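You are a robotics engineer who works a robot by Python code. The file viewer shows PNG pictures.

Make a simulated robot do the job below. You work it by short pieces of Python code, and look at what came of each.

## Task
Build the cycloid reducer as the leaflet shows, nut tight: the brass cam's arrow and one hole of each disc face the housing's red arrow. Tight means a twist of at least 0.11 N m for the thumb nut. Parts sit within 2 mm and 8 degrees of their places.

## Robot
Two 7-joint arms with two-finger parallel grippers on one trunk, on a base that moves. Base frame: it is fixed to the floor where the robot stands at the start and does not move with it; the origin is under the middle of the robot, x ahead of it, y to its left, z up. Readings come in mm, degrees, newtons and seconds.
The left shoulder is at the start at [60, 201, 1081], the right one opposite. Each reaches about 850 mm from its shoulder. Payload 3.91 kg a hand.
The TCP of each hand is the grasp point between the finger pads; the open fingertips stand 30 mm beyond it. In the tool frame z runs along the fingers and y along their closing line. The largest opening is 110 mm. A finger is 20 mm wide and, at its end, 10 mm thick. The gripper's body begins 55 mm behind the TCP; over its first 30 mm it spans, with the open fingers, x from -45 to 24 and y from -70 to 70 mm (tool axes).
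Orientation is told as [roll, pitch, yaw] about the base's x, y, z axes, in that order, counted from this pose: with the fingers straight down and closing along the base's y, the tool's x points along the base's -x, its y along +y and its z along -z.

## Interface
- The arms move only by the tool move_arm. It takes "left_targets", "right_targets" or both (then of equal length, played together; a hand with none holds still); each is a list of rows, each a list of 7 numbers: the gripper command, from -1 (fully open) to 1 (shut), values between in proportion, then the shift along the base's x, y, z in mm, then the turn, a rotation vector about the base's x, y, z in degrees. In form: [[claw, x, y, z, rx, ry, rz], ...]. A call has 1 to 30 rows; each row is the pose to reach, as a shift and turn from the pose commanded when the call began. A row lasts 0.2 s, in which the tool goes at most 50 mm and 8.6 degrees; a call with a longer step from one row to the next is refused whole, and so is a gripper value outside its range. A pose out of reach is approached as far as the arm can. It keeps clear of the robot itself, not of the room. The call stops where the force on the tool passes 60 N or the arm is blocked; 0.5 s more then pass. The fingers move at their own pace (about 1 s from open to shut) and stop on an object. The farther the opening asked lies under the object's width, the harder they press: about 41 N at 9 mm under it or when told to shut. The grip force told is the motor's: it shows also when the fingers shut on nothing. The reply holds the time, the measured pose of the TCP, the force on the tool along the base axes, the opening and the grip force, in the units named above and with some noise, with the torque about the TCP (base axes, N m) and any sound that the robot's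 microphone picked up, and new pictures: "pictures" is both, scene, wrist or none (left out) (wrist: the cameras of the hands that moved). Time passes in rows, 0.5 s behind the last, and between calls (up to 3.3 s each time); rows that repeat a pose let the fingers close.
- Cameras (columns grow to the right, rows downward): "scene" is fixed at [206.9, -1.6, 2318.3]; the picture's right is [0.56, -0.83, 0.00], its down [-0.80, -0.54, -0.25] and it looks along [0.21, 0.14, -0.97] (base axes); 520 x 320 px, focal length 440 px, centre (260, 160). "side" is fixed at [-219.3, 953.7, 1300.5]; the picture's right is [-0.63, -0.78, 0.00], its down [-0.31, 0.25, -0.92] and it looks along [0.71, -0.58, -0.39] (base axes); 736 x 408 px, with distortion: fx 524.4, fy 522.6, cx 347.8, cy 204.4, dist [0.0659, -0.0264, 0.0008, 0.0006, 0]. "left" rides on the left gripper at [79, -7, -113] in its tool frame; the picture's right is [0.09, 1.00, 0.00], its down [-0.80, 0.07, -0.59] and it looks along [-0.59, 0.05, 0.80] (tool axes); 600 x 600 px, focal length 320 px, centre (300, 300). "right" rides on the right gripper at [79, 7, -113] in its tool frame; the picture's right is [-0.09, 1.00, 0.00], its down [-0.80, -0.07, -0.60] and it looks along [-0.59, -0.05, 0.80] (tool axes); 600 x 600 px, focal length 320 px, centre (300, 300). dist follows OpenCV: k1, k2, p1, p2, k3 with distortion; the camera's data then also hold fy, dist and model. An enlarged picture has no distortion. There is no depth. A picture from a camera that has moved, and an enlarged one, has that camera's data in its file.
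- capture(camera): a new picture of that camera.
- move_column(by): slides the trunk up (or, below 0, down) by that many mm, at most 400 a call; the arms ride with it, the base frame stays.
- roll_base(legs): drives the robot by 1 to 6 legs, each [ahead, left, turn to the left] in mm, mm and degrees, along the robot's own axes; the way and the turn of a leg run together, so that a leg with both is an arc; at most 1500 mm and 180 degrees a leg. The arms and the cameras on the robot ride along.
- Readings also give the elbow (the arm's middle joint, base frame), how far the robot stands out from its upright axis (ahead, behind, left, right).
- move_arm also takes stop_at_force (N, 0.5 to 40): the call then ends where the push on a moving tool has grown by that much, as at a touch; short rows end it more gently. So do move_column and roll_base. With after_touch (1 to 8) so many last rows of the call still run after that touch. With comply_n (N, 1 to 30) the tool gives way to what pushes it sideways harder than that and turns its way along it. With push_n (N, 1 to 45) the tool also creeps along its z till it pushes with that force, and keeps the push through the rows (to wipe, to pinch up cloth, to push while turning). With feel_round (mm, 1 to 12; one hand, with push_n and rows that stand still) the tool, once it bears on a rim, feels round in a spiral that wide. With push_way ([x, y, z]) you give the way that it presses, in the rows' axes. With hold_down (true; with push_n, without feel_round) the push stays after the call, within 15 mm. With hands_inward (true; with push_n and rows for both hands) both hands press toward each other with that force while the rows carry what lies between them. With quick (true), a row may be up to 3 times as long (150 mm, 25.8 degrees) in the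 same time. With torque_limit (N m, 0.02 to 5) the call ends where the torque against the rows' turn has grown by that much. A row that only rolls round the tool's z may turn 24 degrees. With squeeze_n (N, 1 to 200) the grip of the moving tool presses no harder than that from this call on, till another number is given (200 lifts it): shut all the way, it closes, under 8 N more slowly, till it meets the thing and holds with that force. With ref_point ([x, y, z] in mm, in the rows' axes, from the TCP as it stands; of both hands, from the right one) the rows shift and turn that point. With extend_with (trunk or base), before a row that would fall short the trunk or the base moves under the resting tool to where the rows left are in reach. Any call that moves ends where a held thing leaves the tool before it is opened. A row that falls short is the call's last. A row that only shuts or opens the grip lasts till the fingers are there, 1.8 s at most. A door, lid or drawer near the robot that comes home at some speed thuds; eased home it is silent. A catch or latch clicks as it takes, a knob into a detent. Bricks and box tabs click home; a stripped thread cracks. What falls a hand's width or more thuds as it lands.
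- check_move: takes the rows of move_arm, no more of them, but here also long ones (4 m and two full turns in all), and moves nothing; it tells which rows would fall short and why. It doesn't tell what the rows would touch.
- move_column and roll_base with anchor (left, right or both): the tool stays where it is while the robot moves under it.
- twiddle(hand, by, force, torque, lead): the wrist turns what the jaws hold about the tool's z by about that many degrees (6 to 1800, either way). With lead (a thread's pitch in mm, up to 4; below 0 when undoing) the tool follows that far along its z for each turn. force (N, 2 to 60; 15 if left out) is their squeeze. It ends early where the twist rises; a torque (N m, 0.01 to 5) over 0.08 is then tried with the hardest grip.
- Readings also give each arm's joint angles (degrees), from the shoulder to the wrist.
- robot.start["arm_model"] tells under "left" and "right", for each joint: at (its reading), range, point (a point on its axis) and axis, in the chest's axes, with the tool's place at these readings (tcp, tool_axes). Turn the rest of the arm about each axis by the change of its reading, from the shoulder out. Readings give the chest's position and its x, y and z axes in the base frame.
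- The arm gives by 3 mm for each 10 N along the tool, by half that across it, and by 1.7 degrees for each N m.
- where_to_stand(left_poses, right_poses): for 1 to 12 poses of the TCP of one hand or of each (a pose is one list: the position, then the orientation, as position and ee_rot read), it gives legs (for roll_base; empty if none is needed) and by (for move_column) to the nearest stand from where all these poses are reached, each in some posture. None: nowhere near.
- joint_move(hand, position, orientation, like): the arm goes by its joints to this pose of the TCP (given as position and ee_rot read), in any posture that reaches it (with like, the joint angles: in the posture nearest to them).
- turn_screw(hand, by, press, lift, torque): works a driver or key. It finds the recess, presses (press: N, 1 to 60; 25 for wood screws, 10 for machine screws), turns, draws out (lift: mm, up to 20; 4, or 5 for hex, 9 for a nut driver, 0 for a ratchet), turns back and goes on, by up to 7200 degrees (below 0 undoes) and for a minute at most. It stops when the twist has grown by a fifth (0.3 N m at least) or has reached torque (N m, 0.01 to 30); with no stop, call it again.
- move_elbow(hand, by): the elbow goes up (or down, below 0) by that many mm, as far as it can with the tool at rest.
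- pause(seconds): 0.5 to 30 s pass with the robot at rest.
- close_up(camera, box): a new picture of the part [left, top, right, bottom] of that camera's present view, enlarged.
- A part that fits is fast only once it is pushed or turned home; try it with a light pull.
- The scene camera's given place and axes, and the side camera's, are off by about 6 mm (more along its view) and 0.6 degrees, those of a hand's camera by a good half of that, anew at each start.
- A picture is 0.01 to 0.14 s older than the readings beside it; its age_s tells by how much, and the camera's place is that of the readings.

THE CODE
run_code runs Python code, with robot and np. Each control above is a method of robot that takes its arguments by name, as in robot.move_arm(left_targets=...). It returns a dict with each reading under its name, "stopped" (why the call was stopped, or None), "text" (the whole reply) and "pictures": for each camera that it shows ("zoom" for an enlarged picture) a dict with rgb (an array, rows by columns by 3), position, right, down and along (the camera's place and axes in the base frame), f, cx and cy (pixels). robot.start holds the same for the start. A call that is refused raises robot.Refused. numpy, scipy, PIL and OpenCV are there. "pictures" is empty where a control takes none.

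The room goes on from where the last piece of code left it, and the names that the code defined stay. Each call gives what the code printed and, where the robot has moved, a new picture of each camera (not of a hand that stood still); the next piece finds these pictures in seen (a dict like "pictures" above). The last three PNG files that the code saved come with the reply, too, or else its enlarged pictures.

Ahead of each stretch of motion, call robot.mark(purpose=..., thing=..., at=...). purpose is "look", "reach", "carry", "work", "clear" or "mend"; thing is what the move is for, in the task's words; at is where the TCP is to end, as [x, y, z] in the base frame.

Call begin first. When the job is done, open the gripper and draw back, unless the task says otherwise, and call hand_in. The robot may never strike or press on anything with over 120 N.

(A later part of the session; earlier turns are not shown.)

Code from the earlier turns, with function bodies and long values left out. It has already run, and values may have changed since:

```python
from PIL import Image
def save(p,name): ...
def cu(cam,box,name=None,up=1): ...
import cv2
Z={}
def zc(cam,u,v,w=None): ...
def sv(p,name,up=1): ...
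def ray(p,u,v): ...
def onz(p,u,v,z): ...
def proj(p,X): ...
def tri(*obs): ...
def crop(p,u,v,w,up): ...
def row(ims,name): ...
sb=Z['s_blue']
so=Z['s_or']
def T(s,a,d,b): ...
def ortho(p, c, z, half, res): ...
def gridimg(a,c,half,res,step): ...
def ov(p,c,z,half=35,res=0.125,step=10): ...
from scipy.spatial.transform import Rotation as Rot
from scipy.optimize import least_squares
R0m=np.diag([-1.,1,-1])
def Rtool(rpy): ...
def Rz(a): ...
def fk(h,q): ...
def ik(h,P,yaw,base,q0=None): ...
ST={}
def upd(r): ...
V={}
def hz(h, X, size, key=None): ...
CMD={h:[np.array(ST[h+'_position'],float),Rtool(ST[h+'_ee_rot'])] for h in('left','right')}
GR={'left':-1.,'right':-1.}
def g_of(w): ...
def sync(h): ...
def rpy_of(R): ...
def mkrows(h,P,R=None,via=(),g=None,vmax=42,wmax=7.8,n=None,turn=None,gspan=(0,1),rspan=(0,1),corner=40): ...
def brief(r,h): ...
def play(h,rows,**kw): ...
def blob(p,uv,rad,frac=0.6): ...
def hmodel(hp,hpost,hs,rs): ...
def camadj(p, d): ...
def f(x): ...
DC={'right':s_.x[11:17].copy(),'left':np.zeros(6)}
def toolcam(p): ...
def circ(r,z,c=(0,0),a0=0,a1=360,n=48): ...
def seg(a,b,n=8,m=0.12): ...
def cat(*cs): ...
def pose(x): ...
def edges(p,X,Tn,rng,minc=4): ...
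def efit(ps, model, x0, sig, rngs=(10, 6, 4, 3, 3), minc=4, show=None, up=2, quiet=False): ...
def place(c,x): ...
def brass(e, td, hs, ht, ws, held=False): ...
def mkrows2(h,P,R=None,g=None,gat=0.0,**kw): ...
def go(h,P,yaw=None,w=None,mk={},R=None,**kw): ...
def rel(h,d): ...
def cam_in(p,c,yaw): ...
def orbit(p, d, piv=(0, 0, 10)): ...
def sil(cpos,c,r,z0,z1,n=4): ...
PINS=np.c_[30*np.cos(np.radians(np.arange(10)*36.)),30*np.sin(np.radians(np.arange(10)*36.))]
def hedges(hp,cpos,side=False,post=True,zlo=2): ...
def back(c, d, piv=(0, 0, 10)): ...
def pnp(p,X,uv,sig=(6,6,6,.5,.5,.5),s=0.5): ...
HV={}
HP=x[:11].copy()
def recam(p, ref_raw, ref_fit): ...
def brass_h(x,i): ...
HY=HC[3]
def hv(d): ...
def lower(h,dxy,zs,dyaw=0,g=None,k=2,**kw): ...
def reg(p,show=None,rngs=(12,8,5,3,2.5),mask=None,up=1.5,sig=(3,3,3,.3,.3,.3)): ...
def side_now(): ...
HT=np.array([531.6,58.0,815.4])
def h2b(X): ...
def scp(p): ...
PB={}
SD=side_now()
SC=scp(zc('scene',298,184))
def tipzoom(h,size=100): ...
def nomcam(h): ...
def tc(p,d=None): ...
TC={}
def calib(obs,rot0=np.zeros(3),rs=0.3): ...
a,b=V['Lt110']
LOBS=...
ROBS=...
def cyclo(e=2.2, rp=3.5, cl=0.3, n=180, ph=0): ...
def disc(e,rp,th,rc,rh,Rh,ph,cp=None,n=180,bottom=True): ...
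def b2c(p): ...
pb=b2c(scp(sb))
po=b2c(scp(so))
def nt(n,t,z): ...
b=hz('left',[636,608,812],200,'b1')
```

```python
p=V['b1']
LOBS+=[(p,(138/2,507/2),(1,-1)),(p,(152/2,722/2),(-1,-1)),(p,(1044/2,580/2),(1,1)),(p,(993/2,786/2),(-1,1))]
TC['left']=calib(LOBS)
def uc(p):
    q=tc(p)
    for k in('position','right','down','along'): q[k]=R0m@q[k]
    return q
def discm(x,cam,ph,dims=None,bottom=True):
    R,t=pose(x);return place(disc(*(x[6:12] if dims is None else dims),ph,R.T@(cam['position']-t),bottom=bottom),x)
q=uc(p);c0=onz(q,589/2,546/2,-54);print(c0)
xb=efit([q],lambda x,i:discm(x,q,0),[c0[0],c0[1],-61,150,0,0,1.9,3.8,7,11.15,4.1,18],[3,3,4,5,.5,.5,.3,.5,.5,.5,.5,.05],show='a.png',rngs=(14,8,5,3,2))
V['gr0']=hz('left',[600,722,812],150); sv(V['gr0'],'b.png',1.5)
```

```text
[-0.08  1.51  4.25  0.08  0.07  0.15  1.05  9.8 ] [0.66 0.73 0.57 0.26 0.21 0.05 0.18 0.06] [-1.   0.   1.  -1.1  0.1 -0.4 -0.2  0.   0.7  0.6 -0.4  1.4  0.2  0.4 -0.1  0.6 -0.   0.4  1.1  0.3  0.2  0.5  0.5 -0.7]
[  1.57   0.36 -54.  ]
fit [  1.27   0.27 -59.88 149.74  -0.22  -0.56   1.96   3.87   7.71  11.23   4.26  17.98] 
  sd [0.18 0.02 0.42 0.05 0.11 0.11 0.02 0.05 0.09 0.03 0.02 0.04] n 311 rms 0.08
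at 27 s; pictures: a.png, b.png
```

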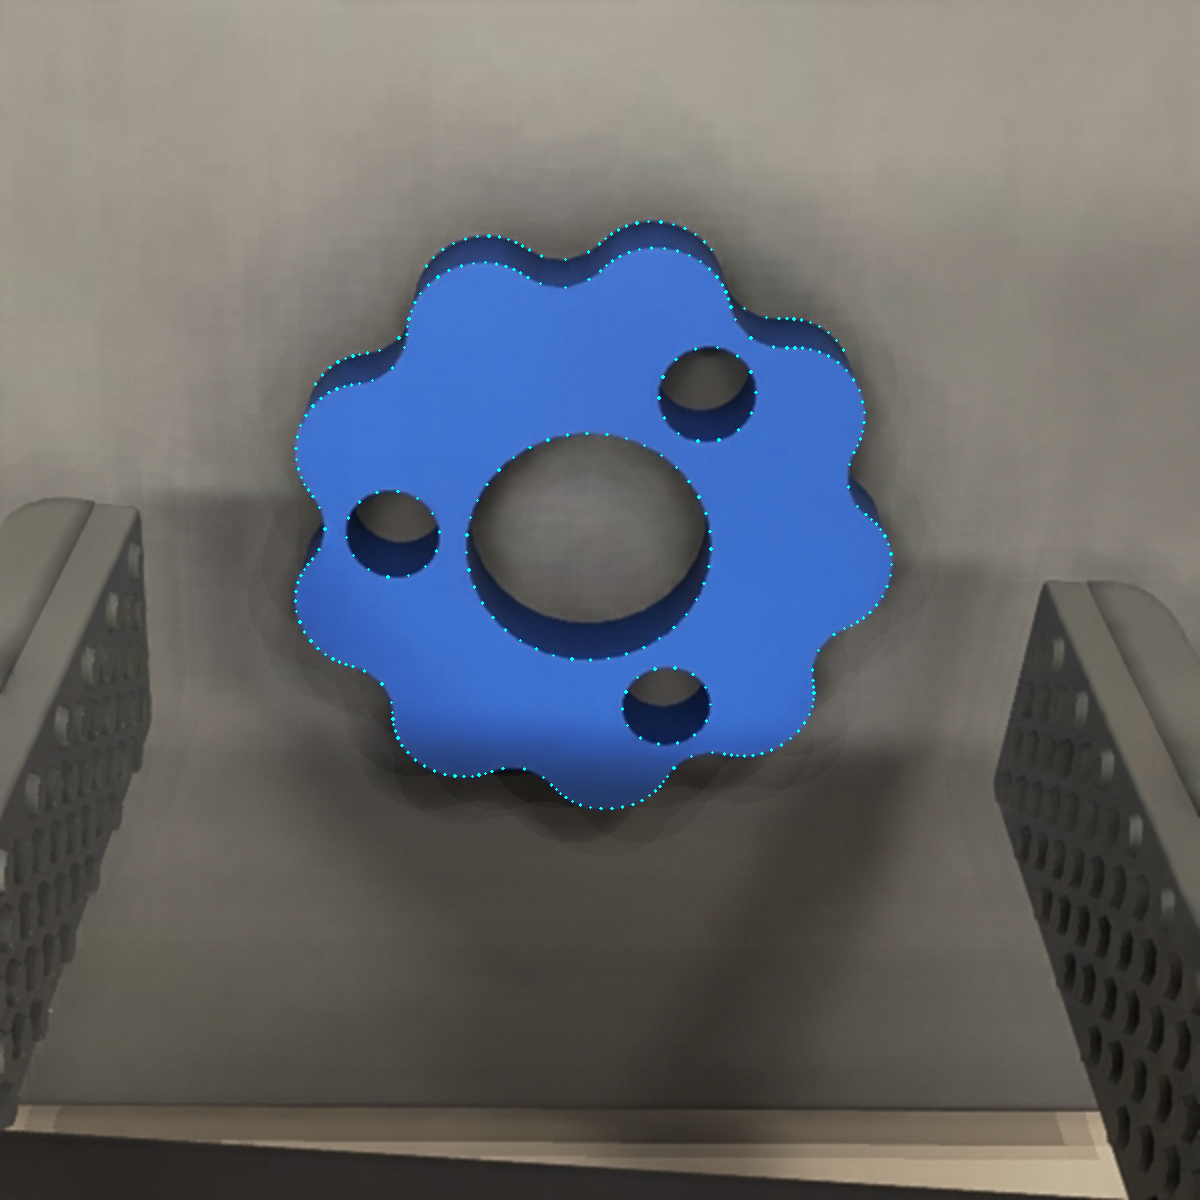

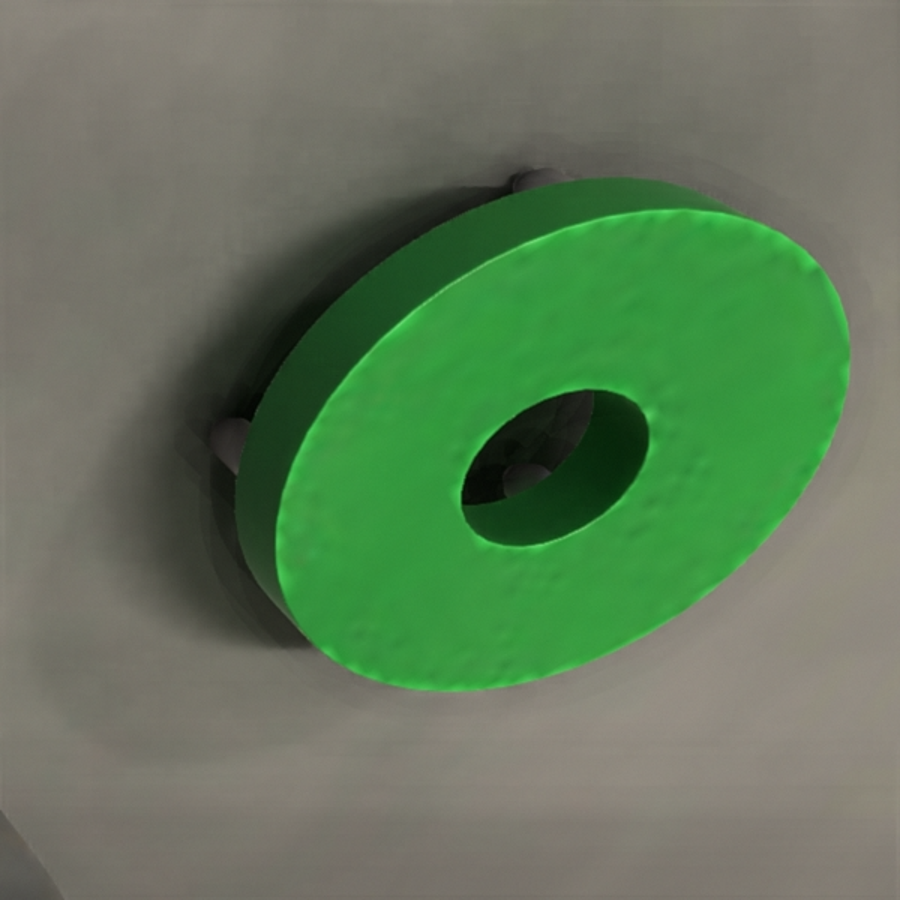

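```python
DD=[2.0,3.86,7.6,11.25,4.27,18]
def yaw_of(h): return rpy_of(CMD[h][1])[2]
def urel(h,d): return CMD[h][0]+Rz(yaw_of(h))@np.array(d,float)
r=go('left',urel('left',[1.2,0.9,-25.7]),yaw_of('left')-0.25,62,mk=dict(vmax=10))
p=hz('left',[636,608,805],200,'b2');q=uc(p)
xb=efit([q],lambda x,i:discm(x,q,0,DD),[0,-.65,-34.2,150,-.2,-.5],[3,3,4,5,.3,.3],show='a.png',rngs=(14,8,5,3,2),up=1.5)
p=zc('side',198,255); V['sb2']=p; sv(p,'b.png',1.5)
```

```text
t 28.4 stopped: None | left [634.2, 607.2, 833.1] [0.1, -0.1, 12.1] F [-0.9, 0.2, -0.1] T [0.03, -0.01, 0.01] open 62.0 gf 0.0
   cmd [636.98 609.53 832.3 ] [ 0.    0.   12.05] q [8.0, 63.2, 1.7, 60.0, -25.9, 56.8, 2.1] elbow [376.4, 561.4, 1210.6]
   > left joints allow a turn about the tool's z of: [190.0, -200.0]
fit [  0.12  -0.06 -32.46 150.03  -0.18  -0.26] 
  sd [0.04 0.01 0.06 0.04 0.09 0.08] n 311 rms 0.17
at 28 s; pictures: scene, left, side, a.png, b.png
```

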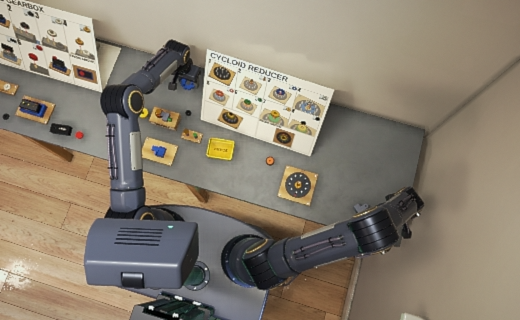

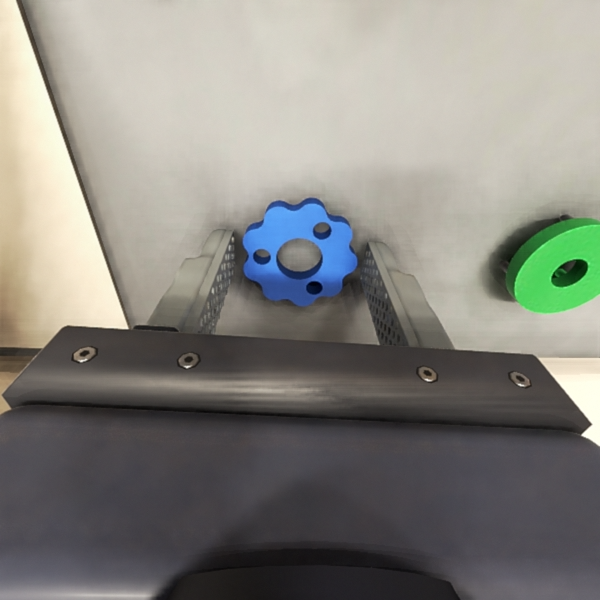

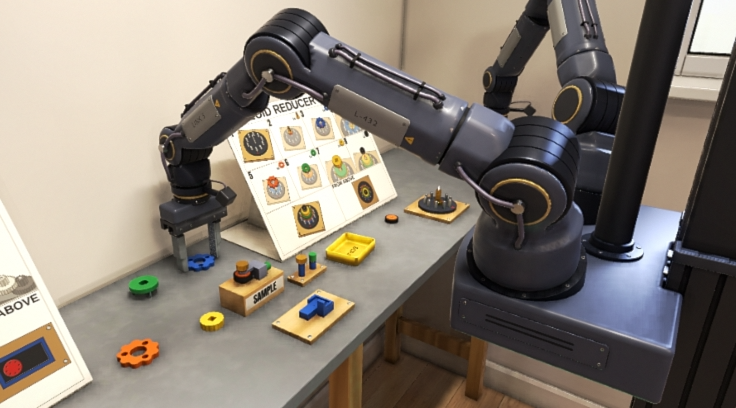

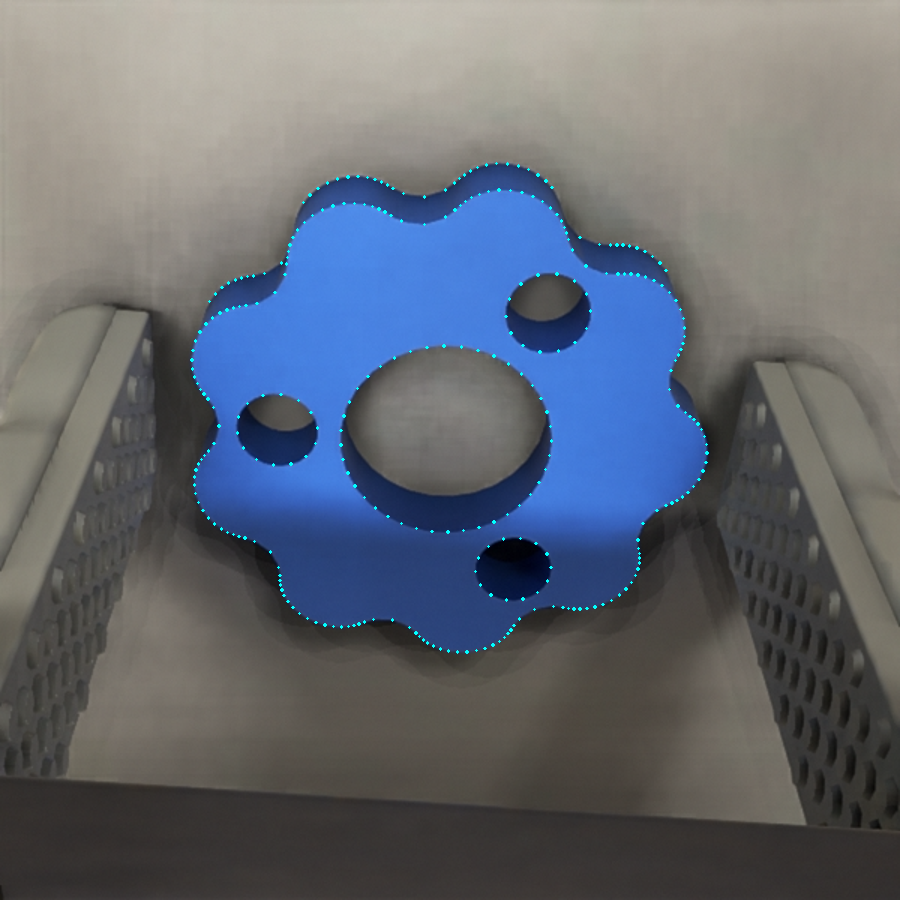

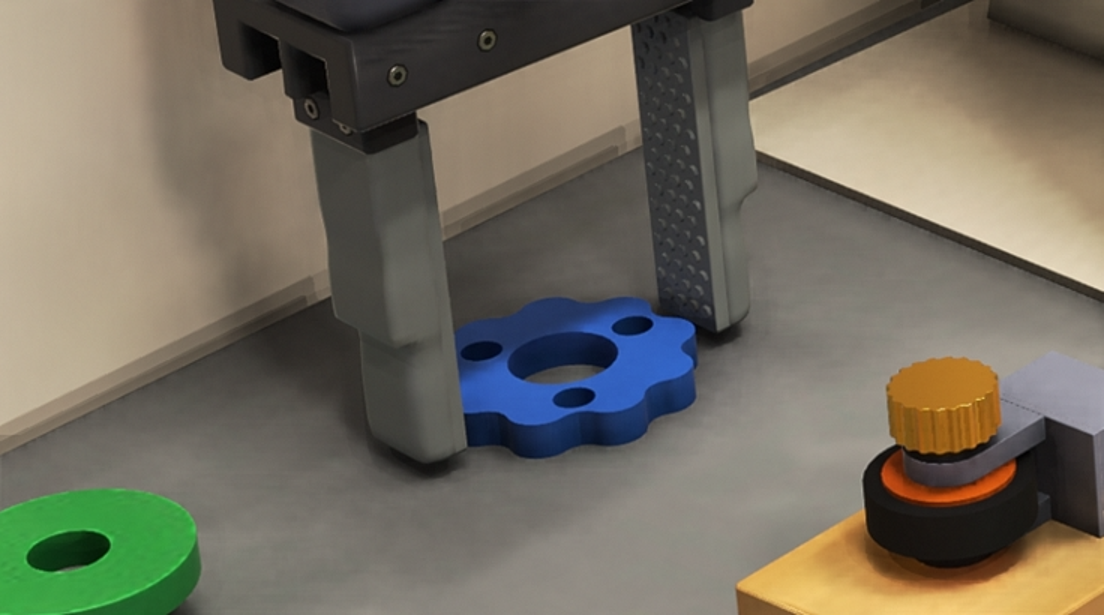

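```python
p=hz('left',[636,608,805],200,'b2');q=uc(p)
xb=efit([q],lambda x,i:discm(x,q,0,DD),xb,[3,3,4,5,.3,.3],rngs=(5,3,2))
print(ST['t'],p['position'],p['age_s'])
s=b2c(recam(V['sb2'],None,HV['sd']))
c0=onz(s,563/1.5,357/1.5,806);print(c0)
def dside(x,i):
    c=discm(x,s,0,DD);uv=proj(s,c[0]);m=uv[:,0]>470/1.5
    return c
xs=efit([s],lambda x,i:discm(x,s,0,DD),[c0[0],c0[1],798.4,162.3,0,0],[5,5,.01,2,.01,.01],rngs=(6,4,3,2),show='a.png',up=1.5)
Ru=Rz(xs[3]-xb[3])
for uv,y in[((717,333),-32.05),((467,447),32.05)]:
    for z in(1.5,2.5,3.5): print(uv,z,proj(s,xs[:3]+Ru@np.array([-9.8-xb[0],y-xb[1],z]))*1.5)
```

```text
fit [  0.12  -0.06 -32.45 150.03  -0.18  -0.25] 
  sd [0.04 0.01 0.06 0.04 0.09 0.08] n 311 rms 0.17
28.4 [559.7 583.8 945.6] 0.045
[638.35 607.22 806.  ]
fit [637.91 607.36 798.4  162.21  -0.    -0.  ] 
  sd [0.04 0.03 0.01 0.11 0.01 0.01] n 277 rms 0.33
(717, 333) 1.5 [717.3  340.97]
(717, 333) 2.5 [716.89 336.88]
(717, 333) 3.5 [716.48 332.78]
(467, 447) 1.5 [467.16 458.58]
(467, 447) 2.5 [466.63 454.34]
(467, 447) 3.5 [466.1  450.09]
at 28 s; pictures: a.png
```

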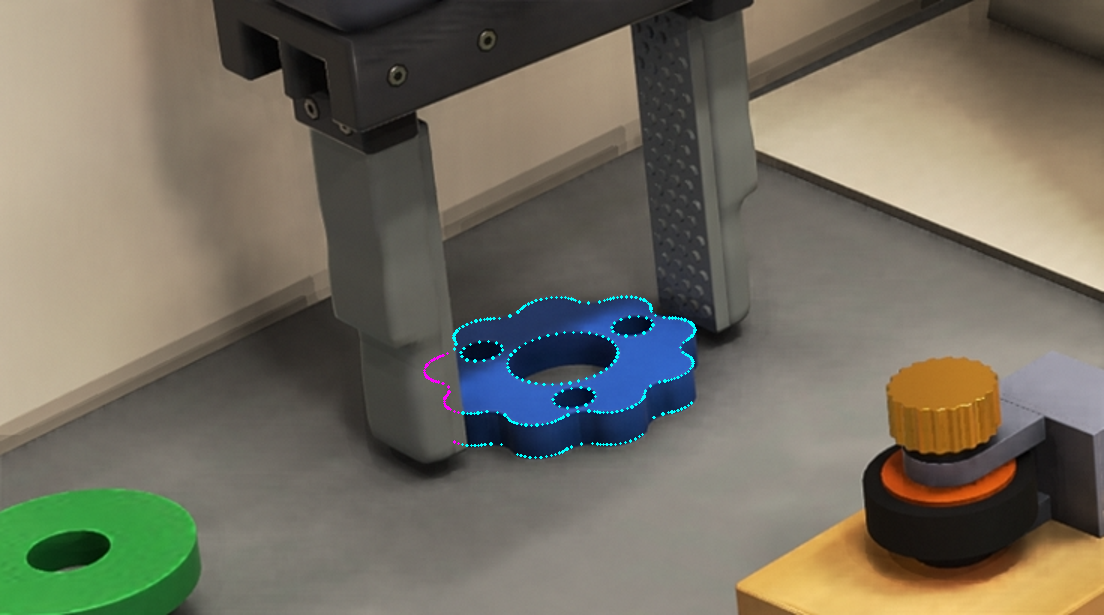

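```python
d=Rz(12)@np.array([0.1,0.55,1.1])
r=play('left',[[GR['left'],*d,0,0,0],[1,*d,0,0,0],[1,*d,0,0,0]],squeeze_n=14)
p=hz('left',[636,608,805],200,'b3');q=uc(p)
xb=efit([q],lambda x,i:discm(x,q,0,DD),[0,-.65,-33.5,150,-.2,-.3],[3,3,4,5,2,2],show='a.png',rngs=(10,6,4,3,2),up=1.5)
```

```text
t 30.0 stopped: None | left [636.8, 607.7, 834.6] [0.1, 0.0, 12.2] F [0.6, 0.5, 1.7] T [-0.01, -0.07, 0.03] open 53.6 gf 11.8
   cmd [636.96 610.09 833.4 ] [ 0.    0.   12.05] q [7.9, 63.3, 1.8, 59.4, -25.8, 57.3, 1.9] elbow [374.2, 560.8, 1212.0]
   > left joints allow a turn about the tool's z of: [190.0, -200.0]
fit [ -0.84  -0.71 -34.65 149.92  -0.22  -0.36] 
  sd [0.04 0.01 0.07 0.04 0.09 0.09] n 310 rms 0.21
at 30 s; pictures: scene, left, side, a.png
```

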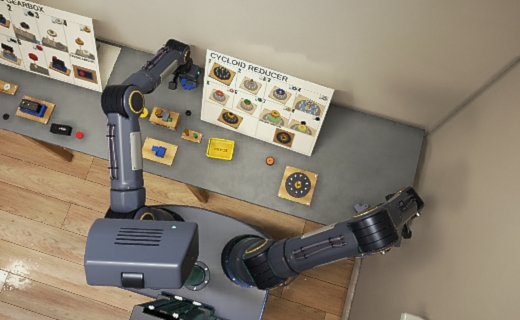

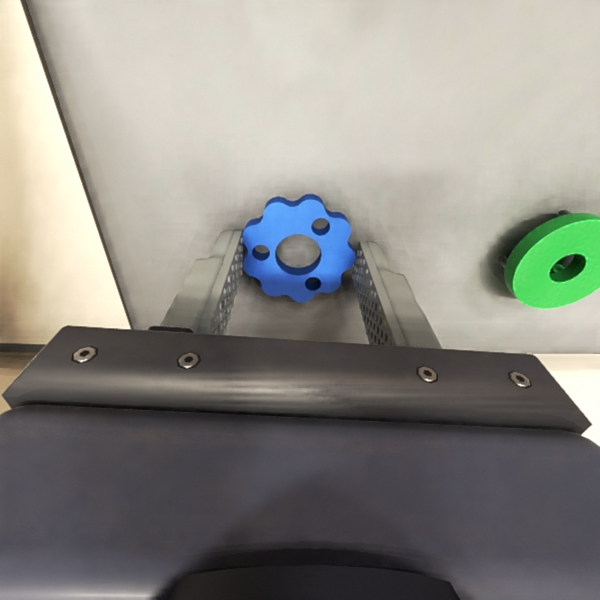

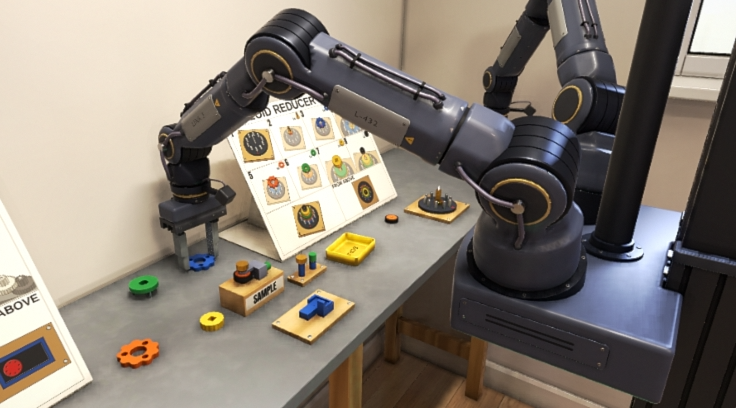

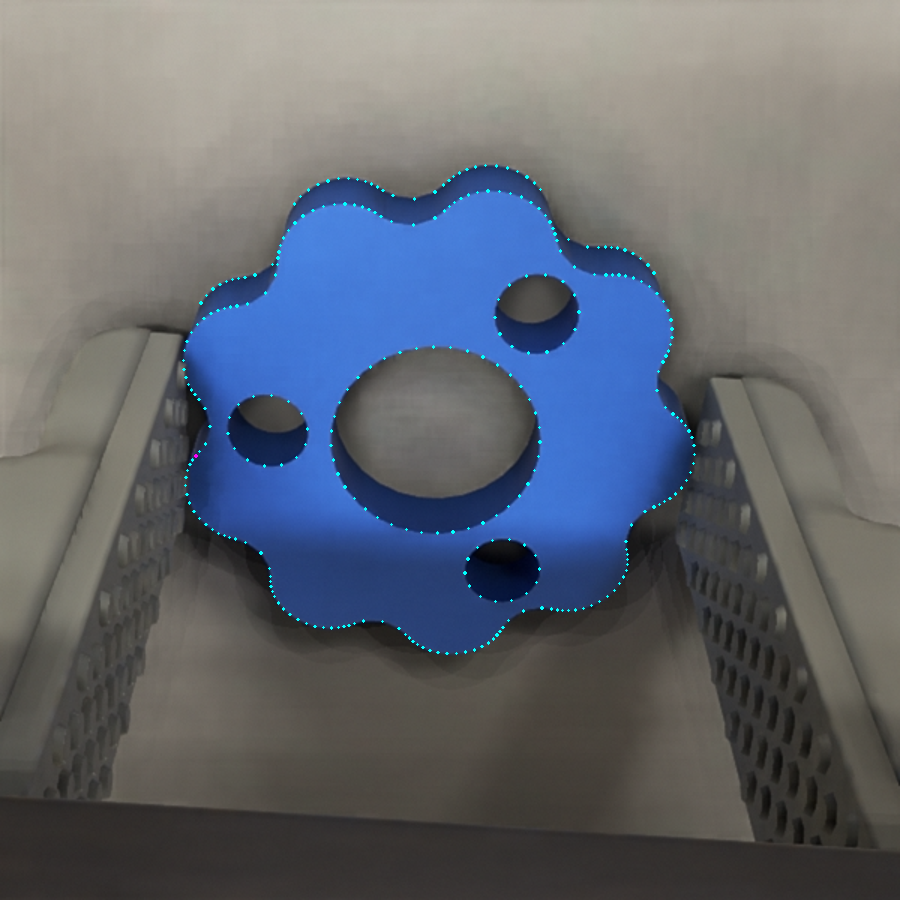

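```python
robot.mark(purpose='carry',thing='blue disc',at=[530,58.5,864])
yw=HY-149.92
tgt=h2b([2,0,0])-Rz(yw)@np.array([-0.84,-0.71,0])+[0.8,1.2,0];tgt[2]=904
print(tgt,yw)
r=go('left',tgt,yw,mk=dict(via=[nt(784,405,932),nt(600,405,932),nt(528,-40,925)],vmax=42,corner=70,rspan=(0.4,0.95)))
a=hz('left',h2b([0,0,28]),250,'b4'); SD=side_now()
row([Image.fromarray(a['rgb']).resize((900,900),Image.BICUBIC),crop(SD,372,205,400,2)],'a.png')
```

```text
[530.54  59.72 904.  ] 46.90422108347377
t 34.7 stopped: None | left [531.2, 56.6, 905.5] [0.2, -0.1, 46.8] F [0.1, -0.5, -0.2] T [0.0, 0.03, 0.02] open 53.6 gf 11.9
   cmd [530.54  59.72 904.  ] [ 0.   0.  46.9] q [-53.1, 68.9, 2.6, 71.8, -16.8, 57.2, 95.4] elbow [356.0, 252.2, 1282.8]
   > left joints allow a turn about the tool's z of: [290.0, -110.0]
at 35 s; pictures: scene, left, side, a.png
```

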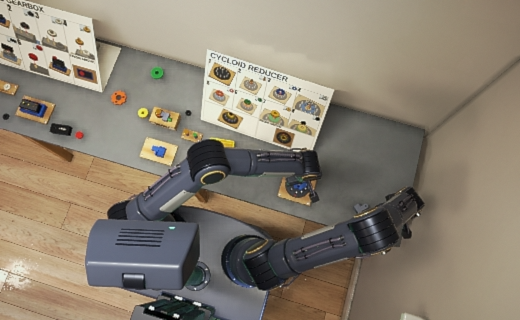

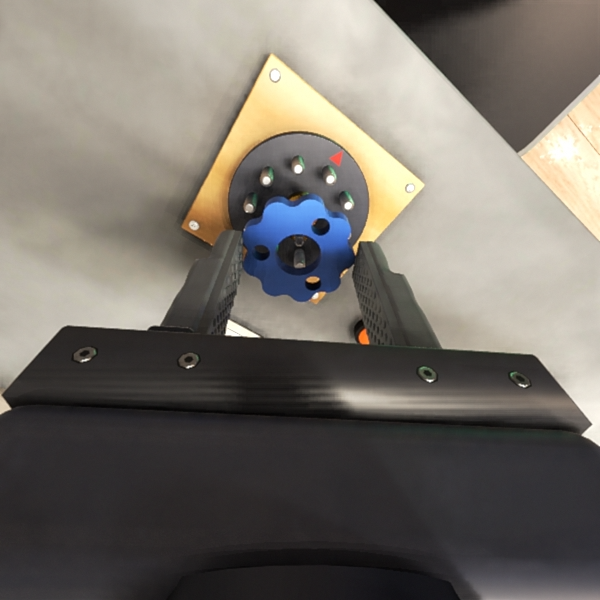

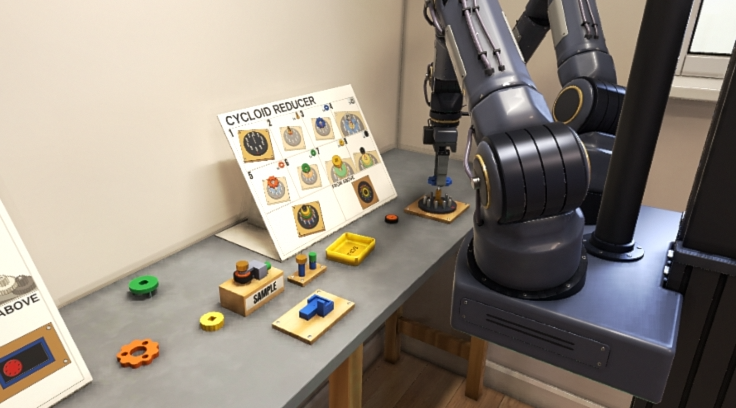

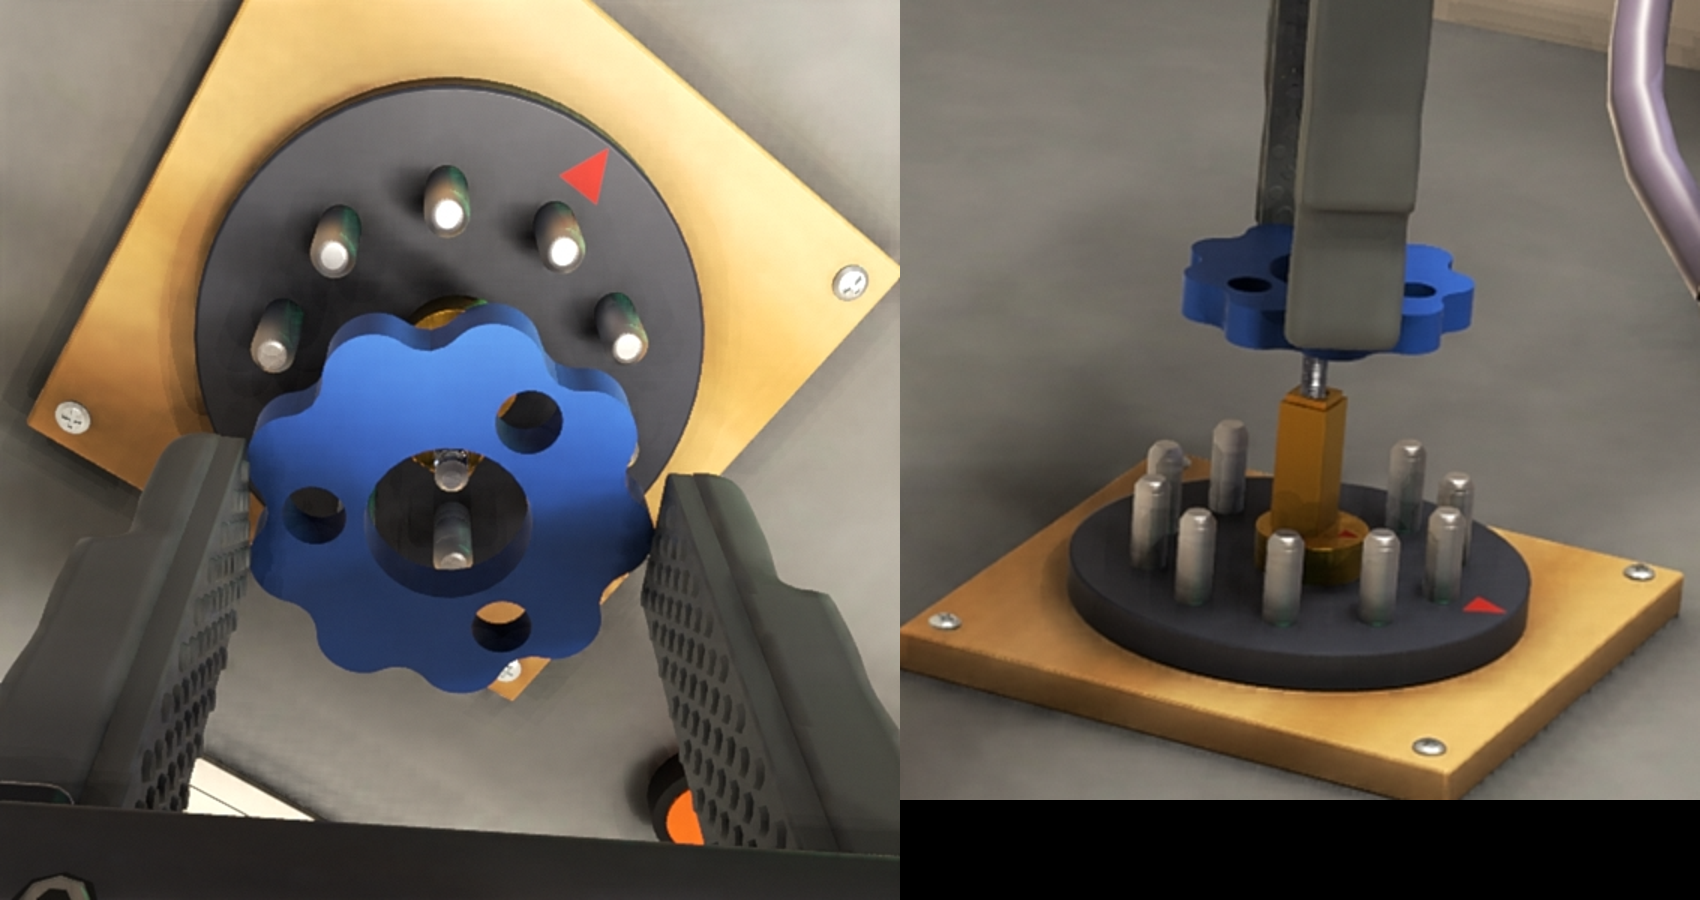

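```python
import itertools
def box(x,y,z): return np.array(list(itertools.product(x,y,z)),float)
def hand_hulls(o):
    H=[box((-24,45),(-72,72),(53,90))]
    for s in(1,-1): H+=[box((-11,11),(s*(o/2-.5),s*(o/2+11.5)),(-30.7,-5)),box((-12,12),(s*(o/2-.5),s*(o/2+17)),(-9,55))]
    return H
def maskimg(p,hulls,pad=3):
    m=np.zeros(p['rgb'].shape[:2],'uint8')
    for Hh in hulls:
        uv=np.clip(proj(p,Hh),-5000,5000); cv2.fillConvexPoly(m,cv2.convexHull(uv.astype('int32')),1)
    return cv2.dilate(m,np.ones((2*pad+1,2*pad+1),'uint8'))
def vis(p,m,c):
    uv=proj(p,c[0]).astype(int);H,W=m.shape
    ok=(uv[:,0]>=0)&(uv[:,0]<W)&(uv[:,1]>=0)&(uv[:,1]<H)
    ok[ok]=m[uv[ok,1],uv[ok,0]]==0
    return ok
def sel(c,ok): return c[0][ok],c[1][ok]
def cyl(r,z0,z1,c=(0,0)): return np.vstack([circ(r,z0,c,n=24)[0],circ(r,z1,c,n=24)[0]])
def reg2(p,held=(),stack=(),show=None,up=1.5,rngs=(14,9,5,3,2.5),extra=None):
    # camera of hand picture p in the housing frame; held: hulls in the upright tool frame; stack: hulls in the housing frame
    h=p['hand'];q=cam_in(camadj(p,TC[h]),HT,HY);q.pop('_s',None)
    m=maskimg(uc(p),hand_hulls(p['open'])+list(held))
    ms=maskimg(q,list(stack),6) if len(stack) else 0*m
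    mp=maskimg(q,[cyl(3.5,0,17,c) for c in PINS],4)
    c=hedges(HP,q['position']);ok=vis(q,m,c);low=c[0][:,2]<1
    ok&=vis(q,ms,c)|(~low&(c[0][:,:2]@q['position'][:2]>0));ok&=~low|vis(q,mp,c)|(np.hypot(*c[0][:,:2].T)<44.5)
    c=sel(c,ok)
    if extra is not None: c=cat(c,extra)
    x=efit([q],lambda x,i:back(c,x),np.zeros(6),(3,3,3,.3,.3,.3),rngs=rngs,show=show,up=up)
    return orbit(q,x)
def U2H(p,qh):
    # rigid map from the upright tool frame to the housing frame
    qu=uc(p);A=np.array([qh['right'],qh['down'],qh['along']]).T;B=np.array([qu['right'],qu['down'],qu['along']]).T
    R=A@B.T;return R,qh['position']-R@qu['position']
def xmap(x,RT):
    R,t=pose(x);R=RT[0]@R;t=RT[0]@t+RT[1]
    yaw=np.degrees(np.arctan2(R[1,0]-R[0,1],R[0,0]+R[1,1]));rv=Rot.from_matrix(R@Rz(-yaw)).as_rotvec(degrees=True)
    return np.r_[t,yaw,rv[:2]]
def meas_disc(p,xu,ph,SD=None,stack=(),show='a.png'):
    q=uc(p);xu=efit([q],lambda x,i:discm(x,q,ph,DD),xu,[3,3,4,5,2,2],rngs=(8,5,3,2))
    qh=reg2(p,[cyl(28.5,xu[2],xu[2]+7.6,xu[:2])],stack,show=show)
    RT=U2H(p,qh);xh=xmap(xu,RT);print('hand cam: disc in housing',xh,' tcp',RT[1])
    if SD is not None:
        m=maskimg(SD,[Hh@RT[0].T+RT[1] for Hh in hand_hulls(p['open'])],2)
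        ok=vis(SD,m,discm(xh,SD,ph,DD))
        cp=SD['position'];R,t=pose(xh);c=sel(disc(*DD,ph,R.T@(cp-t)),ok)
        xs=efit([SD],lambda x,i:place(c,x),xh,[1,1,1,.5,.2,.2],rngs=(4,3,2),show='b.png',up=2)
        v=cp[:2]/np.linalg.norm(cp[:2]);print('side cam: lateral difference %.2f along'%((xs[:2]-xh[:2])@np.array([-v[1],v[0]])),np.array([-v[1],v[0]]),'dz %.2f'%(xs[2]-xh[2]))
    return xu,xh,qh
xb,xh,qh=meas_disc(V['b4'],xb,0,SD,[cyl(13,0,8),cyl(7,0,45)])
```

```text
fit [ -0.91  -0.73 -34.66 149.93  -0.24  -0.02] 
  sd [0.05 0.02 0.09 0.06 0.12 0.11] n 310 rms 0.33
fit [-1.82 -0.69 -2.68  0.06 -0.52  0.32] 
  sd [0.03 0.03 0.11 0.08 0.09 0.05] n 143 rms 0.50
hand cam: disc in housing [ 0.2   1.13 53.    0.12 -0.05 -0.5 ]  tcp [-0.61  0.2  87.66]
fit [ 0.2   1.63 53.01 -0.1  -0.24 -0.22] 
  sd [0.34 0.8  0.32 0.23 0.11 0.1 ] n 156 rms 0.38
side cam: lateral difference 0.20 along [0.92 0.39] dz 0.01
at 35 s; pictures: a.png, b.png
```

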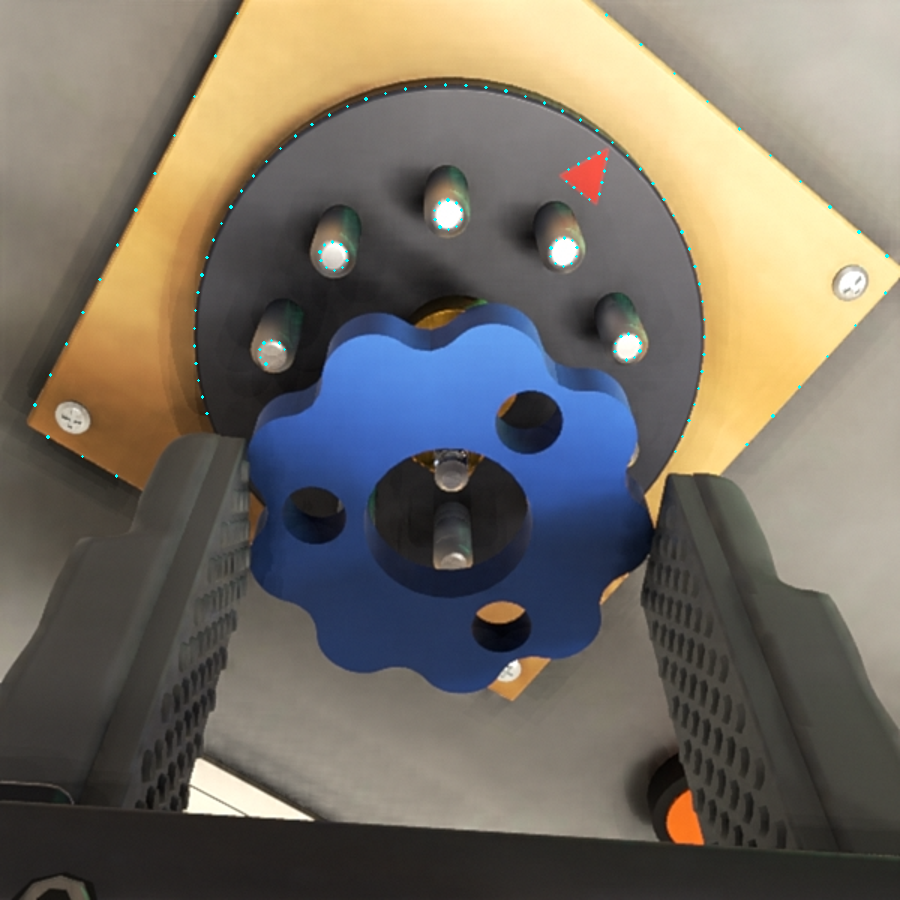

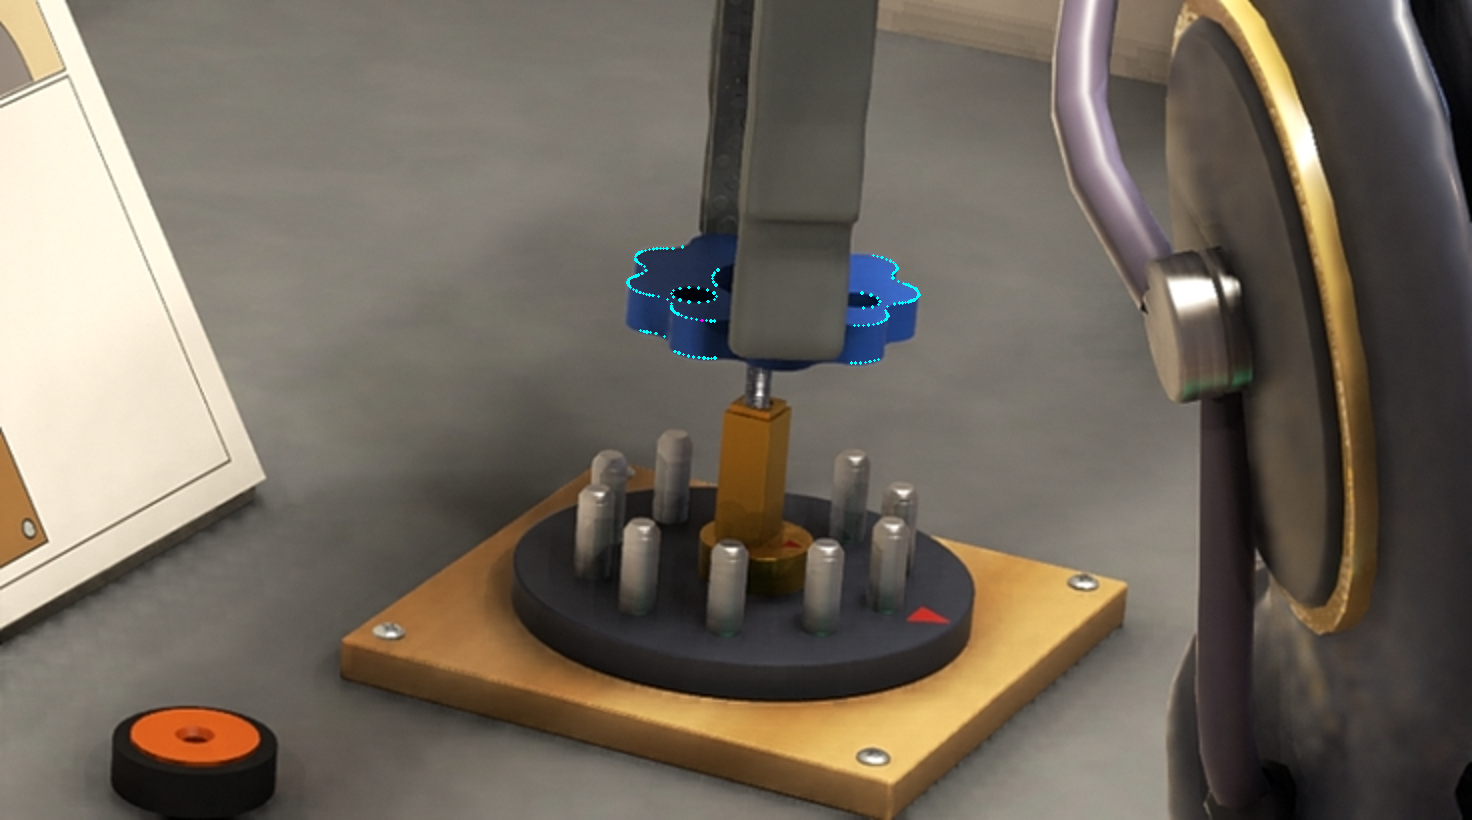

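```python
_hed=hedges
def hedges(hp,cpos,side=False,post=True,zlo=2):
    P,Tn=_hed(hp,cpos,side,post,zlo)
    if not side:
        rim=np.arange(len(P))<90; nrm=P[:,:2]/np.linalg.norm(P[:,:2],axis=1)[:,None]
        facing=((np.array(cpos[:2])-P[:,:2])*nrm).sum(1)>0
        P=P.copy();P[rim&facing,2]=hp[4]
    return P,Tn
xb,xh,qh=meas_disc(V['b4'],xb,0,SD,[cyl(13,0,8),cyl(7,0,45)],show=None)
r=lower('left',hv([1.7,-1.25,0]),[3,9,17,24,29,31.5,32,32],k=3)
a=hz('left',h2b([0,0,20]),260,'b5'); SD=side_now()
xb,xh,qh=meas_disc(V['b5'],xb,0,SD,[cyl(13,0,8),cyl(7,0,45)])
```

```text
fit [ -0.91  -0.73 -34.66 149.93  -0.24  -0.01] 
  sd [0.05 0.02 0.09 0.06 0.12 0.11] n 310 rms 0.33
fit [-1.8  -0.7  -2.7   0.11 -0.6   0.33] 
  sd [0.03 0.03 0.11 0.08 0.09 0.05] n 143 rms 0.30
hand cam: disc in housing [ 0.16  1.08 52.99  0.13  0.   -0.58]  tcp [-0.7   0.11 87.64]
fit [ 0.22  1.6  53.03 -0.14 -0.23 -0.24] 
  sd [0.34 0.8  0.32 0.24 0.11 0.1 ] n 156 rms 0.38
side cam: lateral difference 0.27 along [0.92 0.39] dz 0.04
t 36.4 stopped: None | left [526.6, 57.2, 873.0] [0.2, -0.1, 46.8] F [-0.6, -0.2, -0.7] T [0.02, 0.0, 0.04] open 53.6 gf 12.0
   cmd [528.55  60.42 872.  ] [ 0.   0.  46.9] q [-53.0, 71.9, 1.9, 72.9, -17.1, 53.1, 95.9] elbow [362.0, 243.4, 1268.6]
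   > left joints allow a turn about the tool's z of: [290.0, -110.0]
fit [ -0.93  -0.71 -34.55 150.    -0.13  -0.1 ] 
  sd [0.06 0.02 0.1  0.06 0.14 0.12] n 310 rms 0.38
fit [-2.37  1.04 -2.93  0.17 -0.46  0.29] 
  sd [0.03 0.04 0.09 0.09 0.08 0.05] n 108 rms 0.36
hand cam: disc in housing [ 3.88 -0.02 20.92  0.17 -0.08 -0.4 ]  tcp [ 3.1  -1.01 55.47]
fit [ 3.81 -0.15 20.95 -0.29 -0.03 -0.29] 
  sd [0.34 0.8  0.34 0.23 0.12 0.1 ] n 144 rms 0.39
side cam: lateral difference -0.12 along [0.92 0.39] dz 0.03
at 36 s; pictures: scene, left, side, a.png, b.png
```

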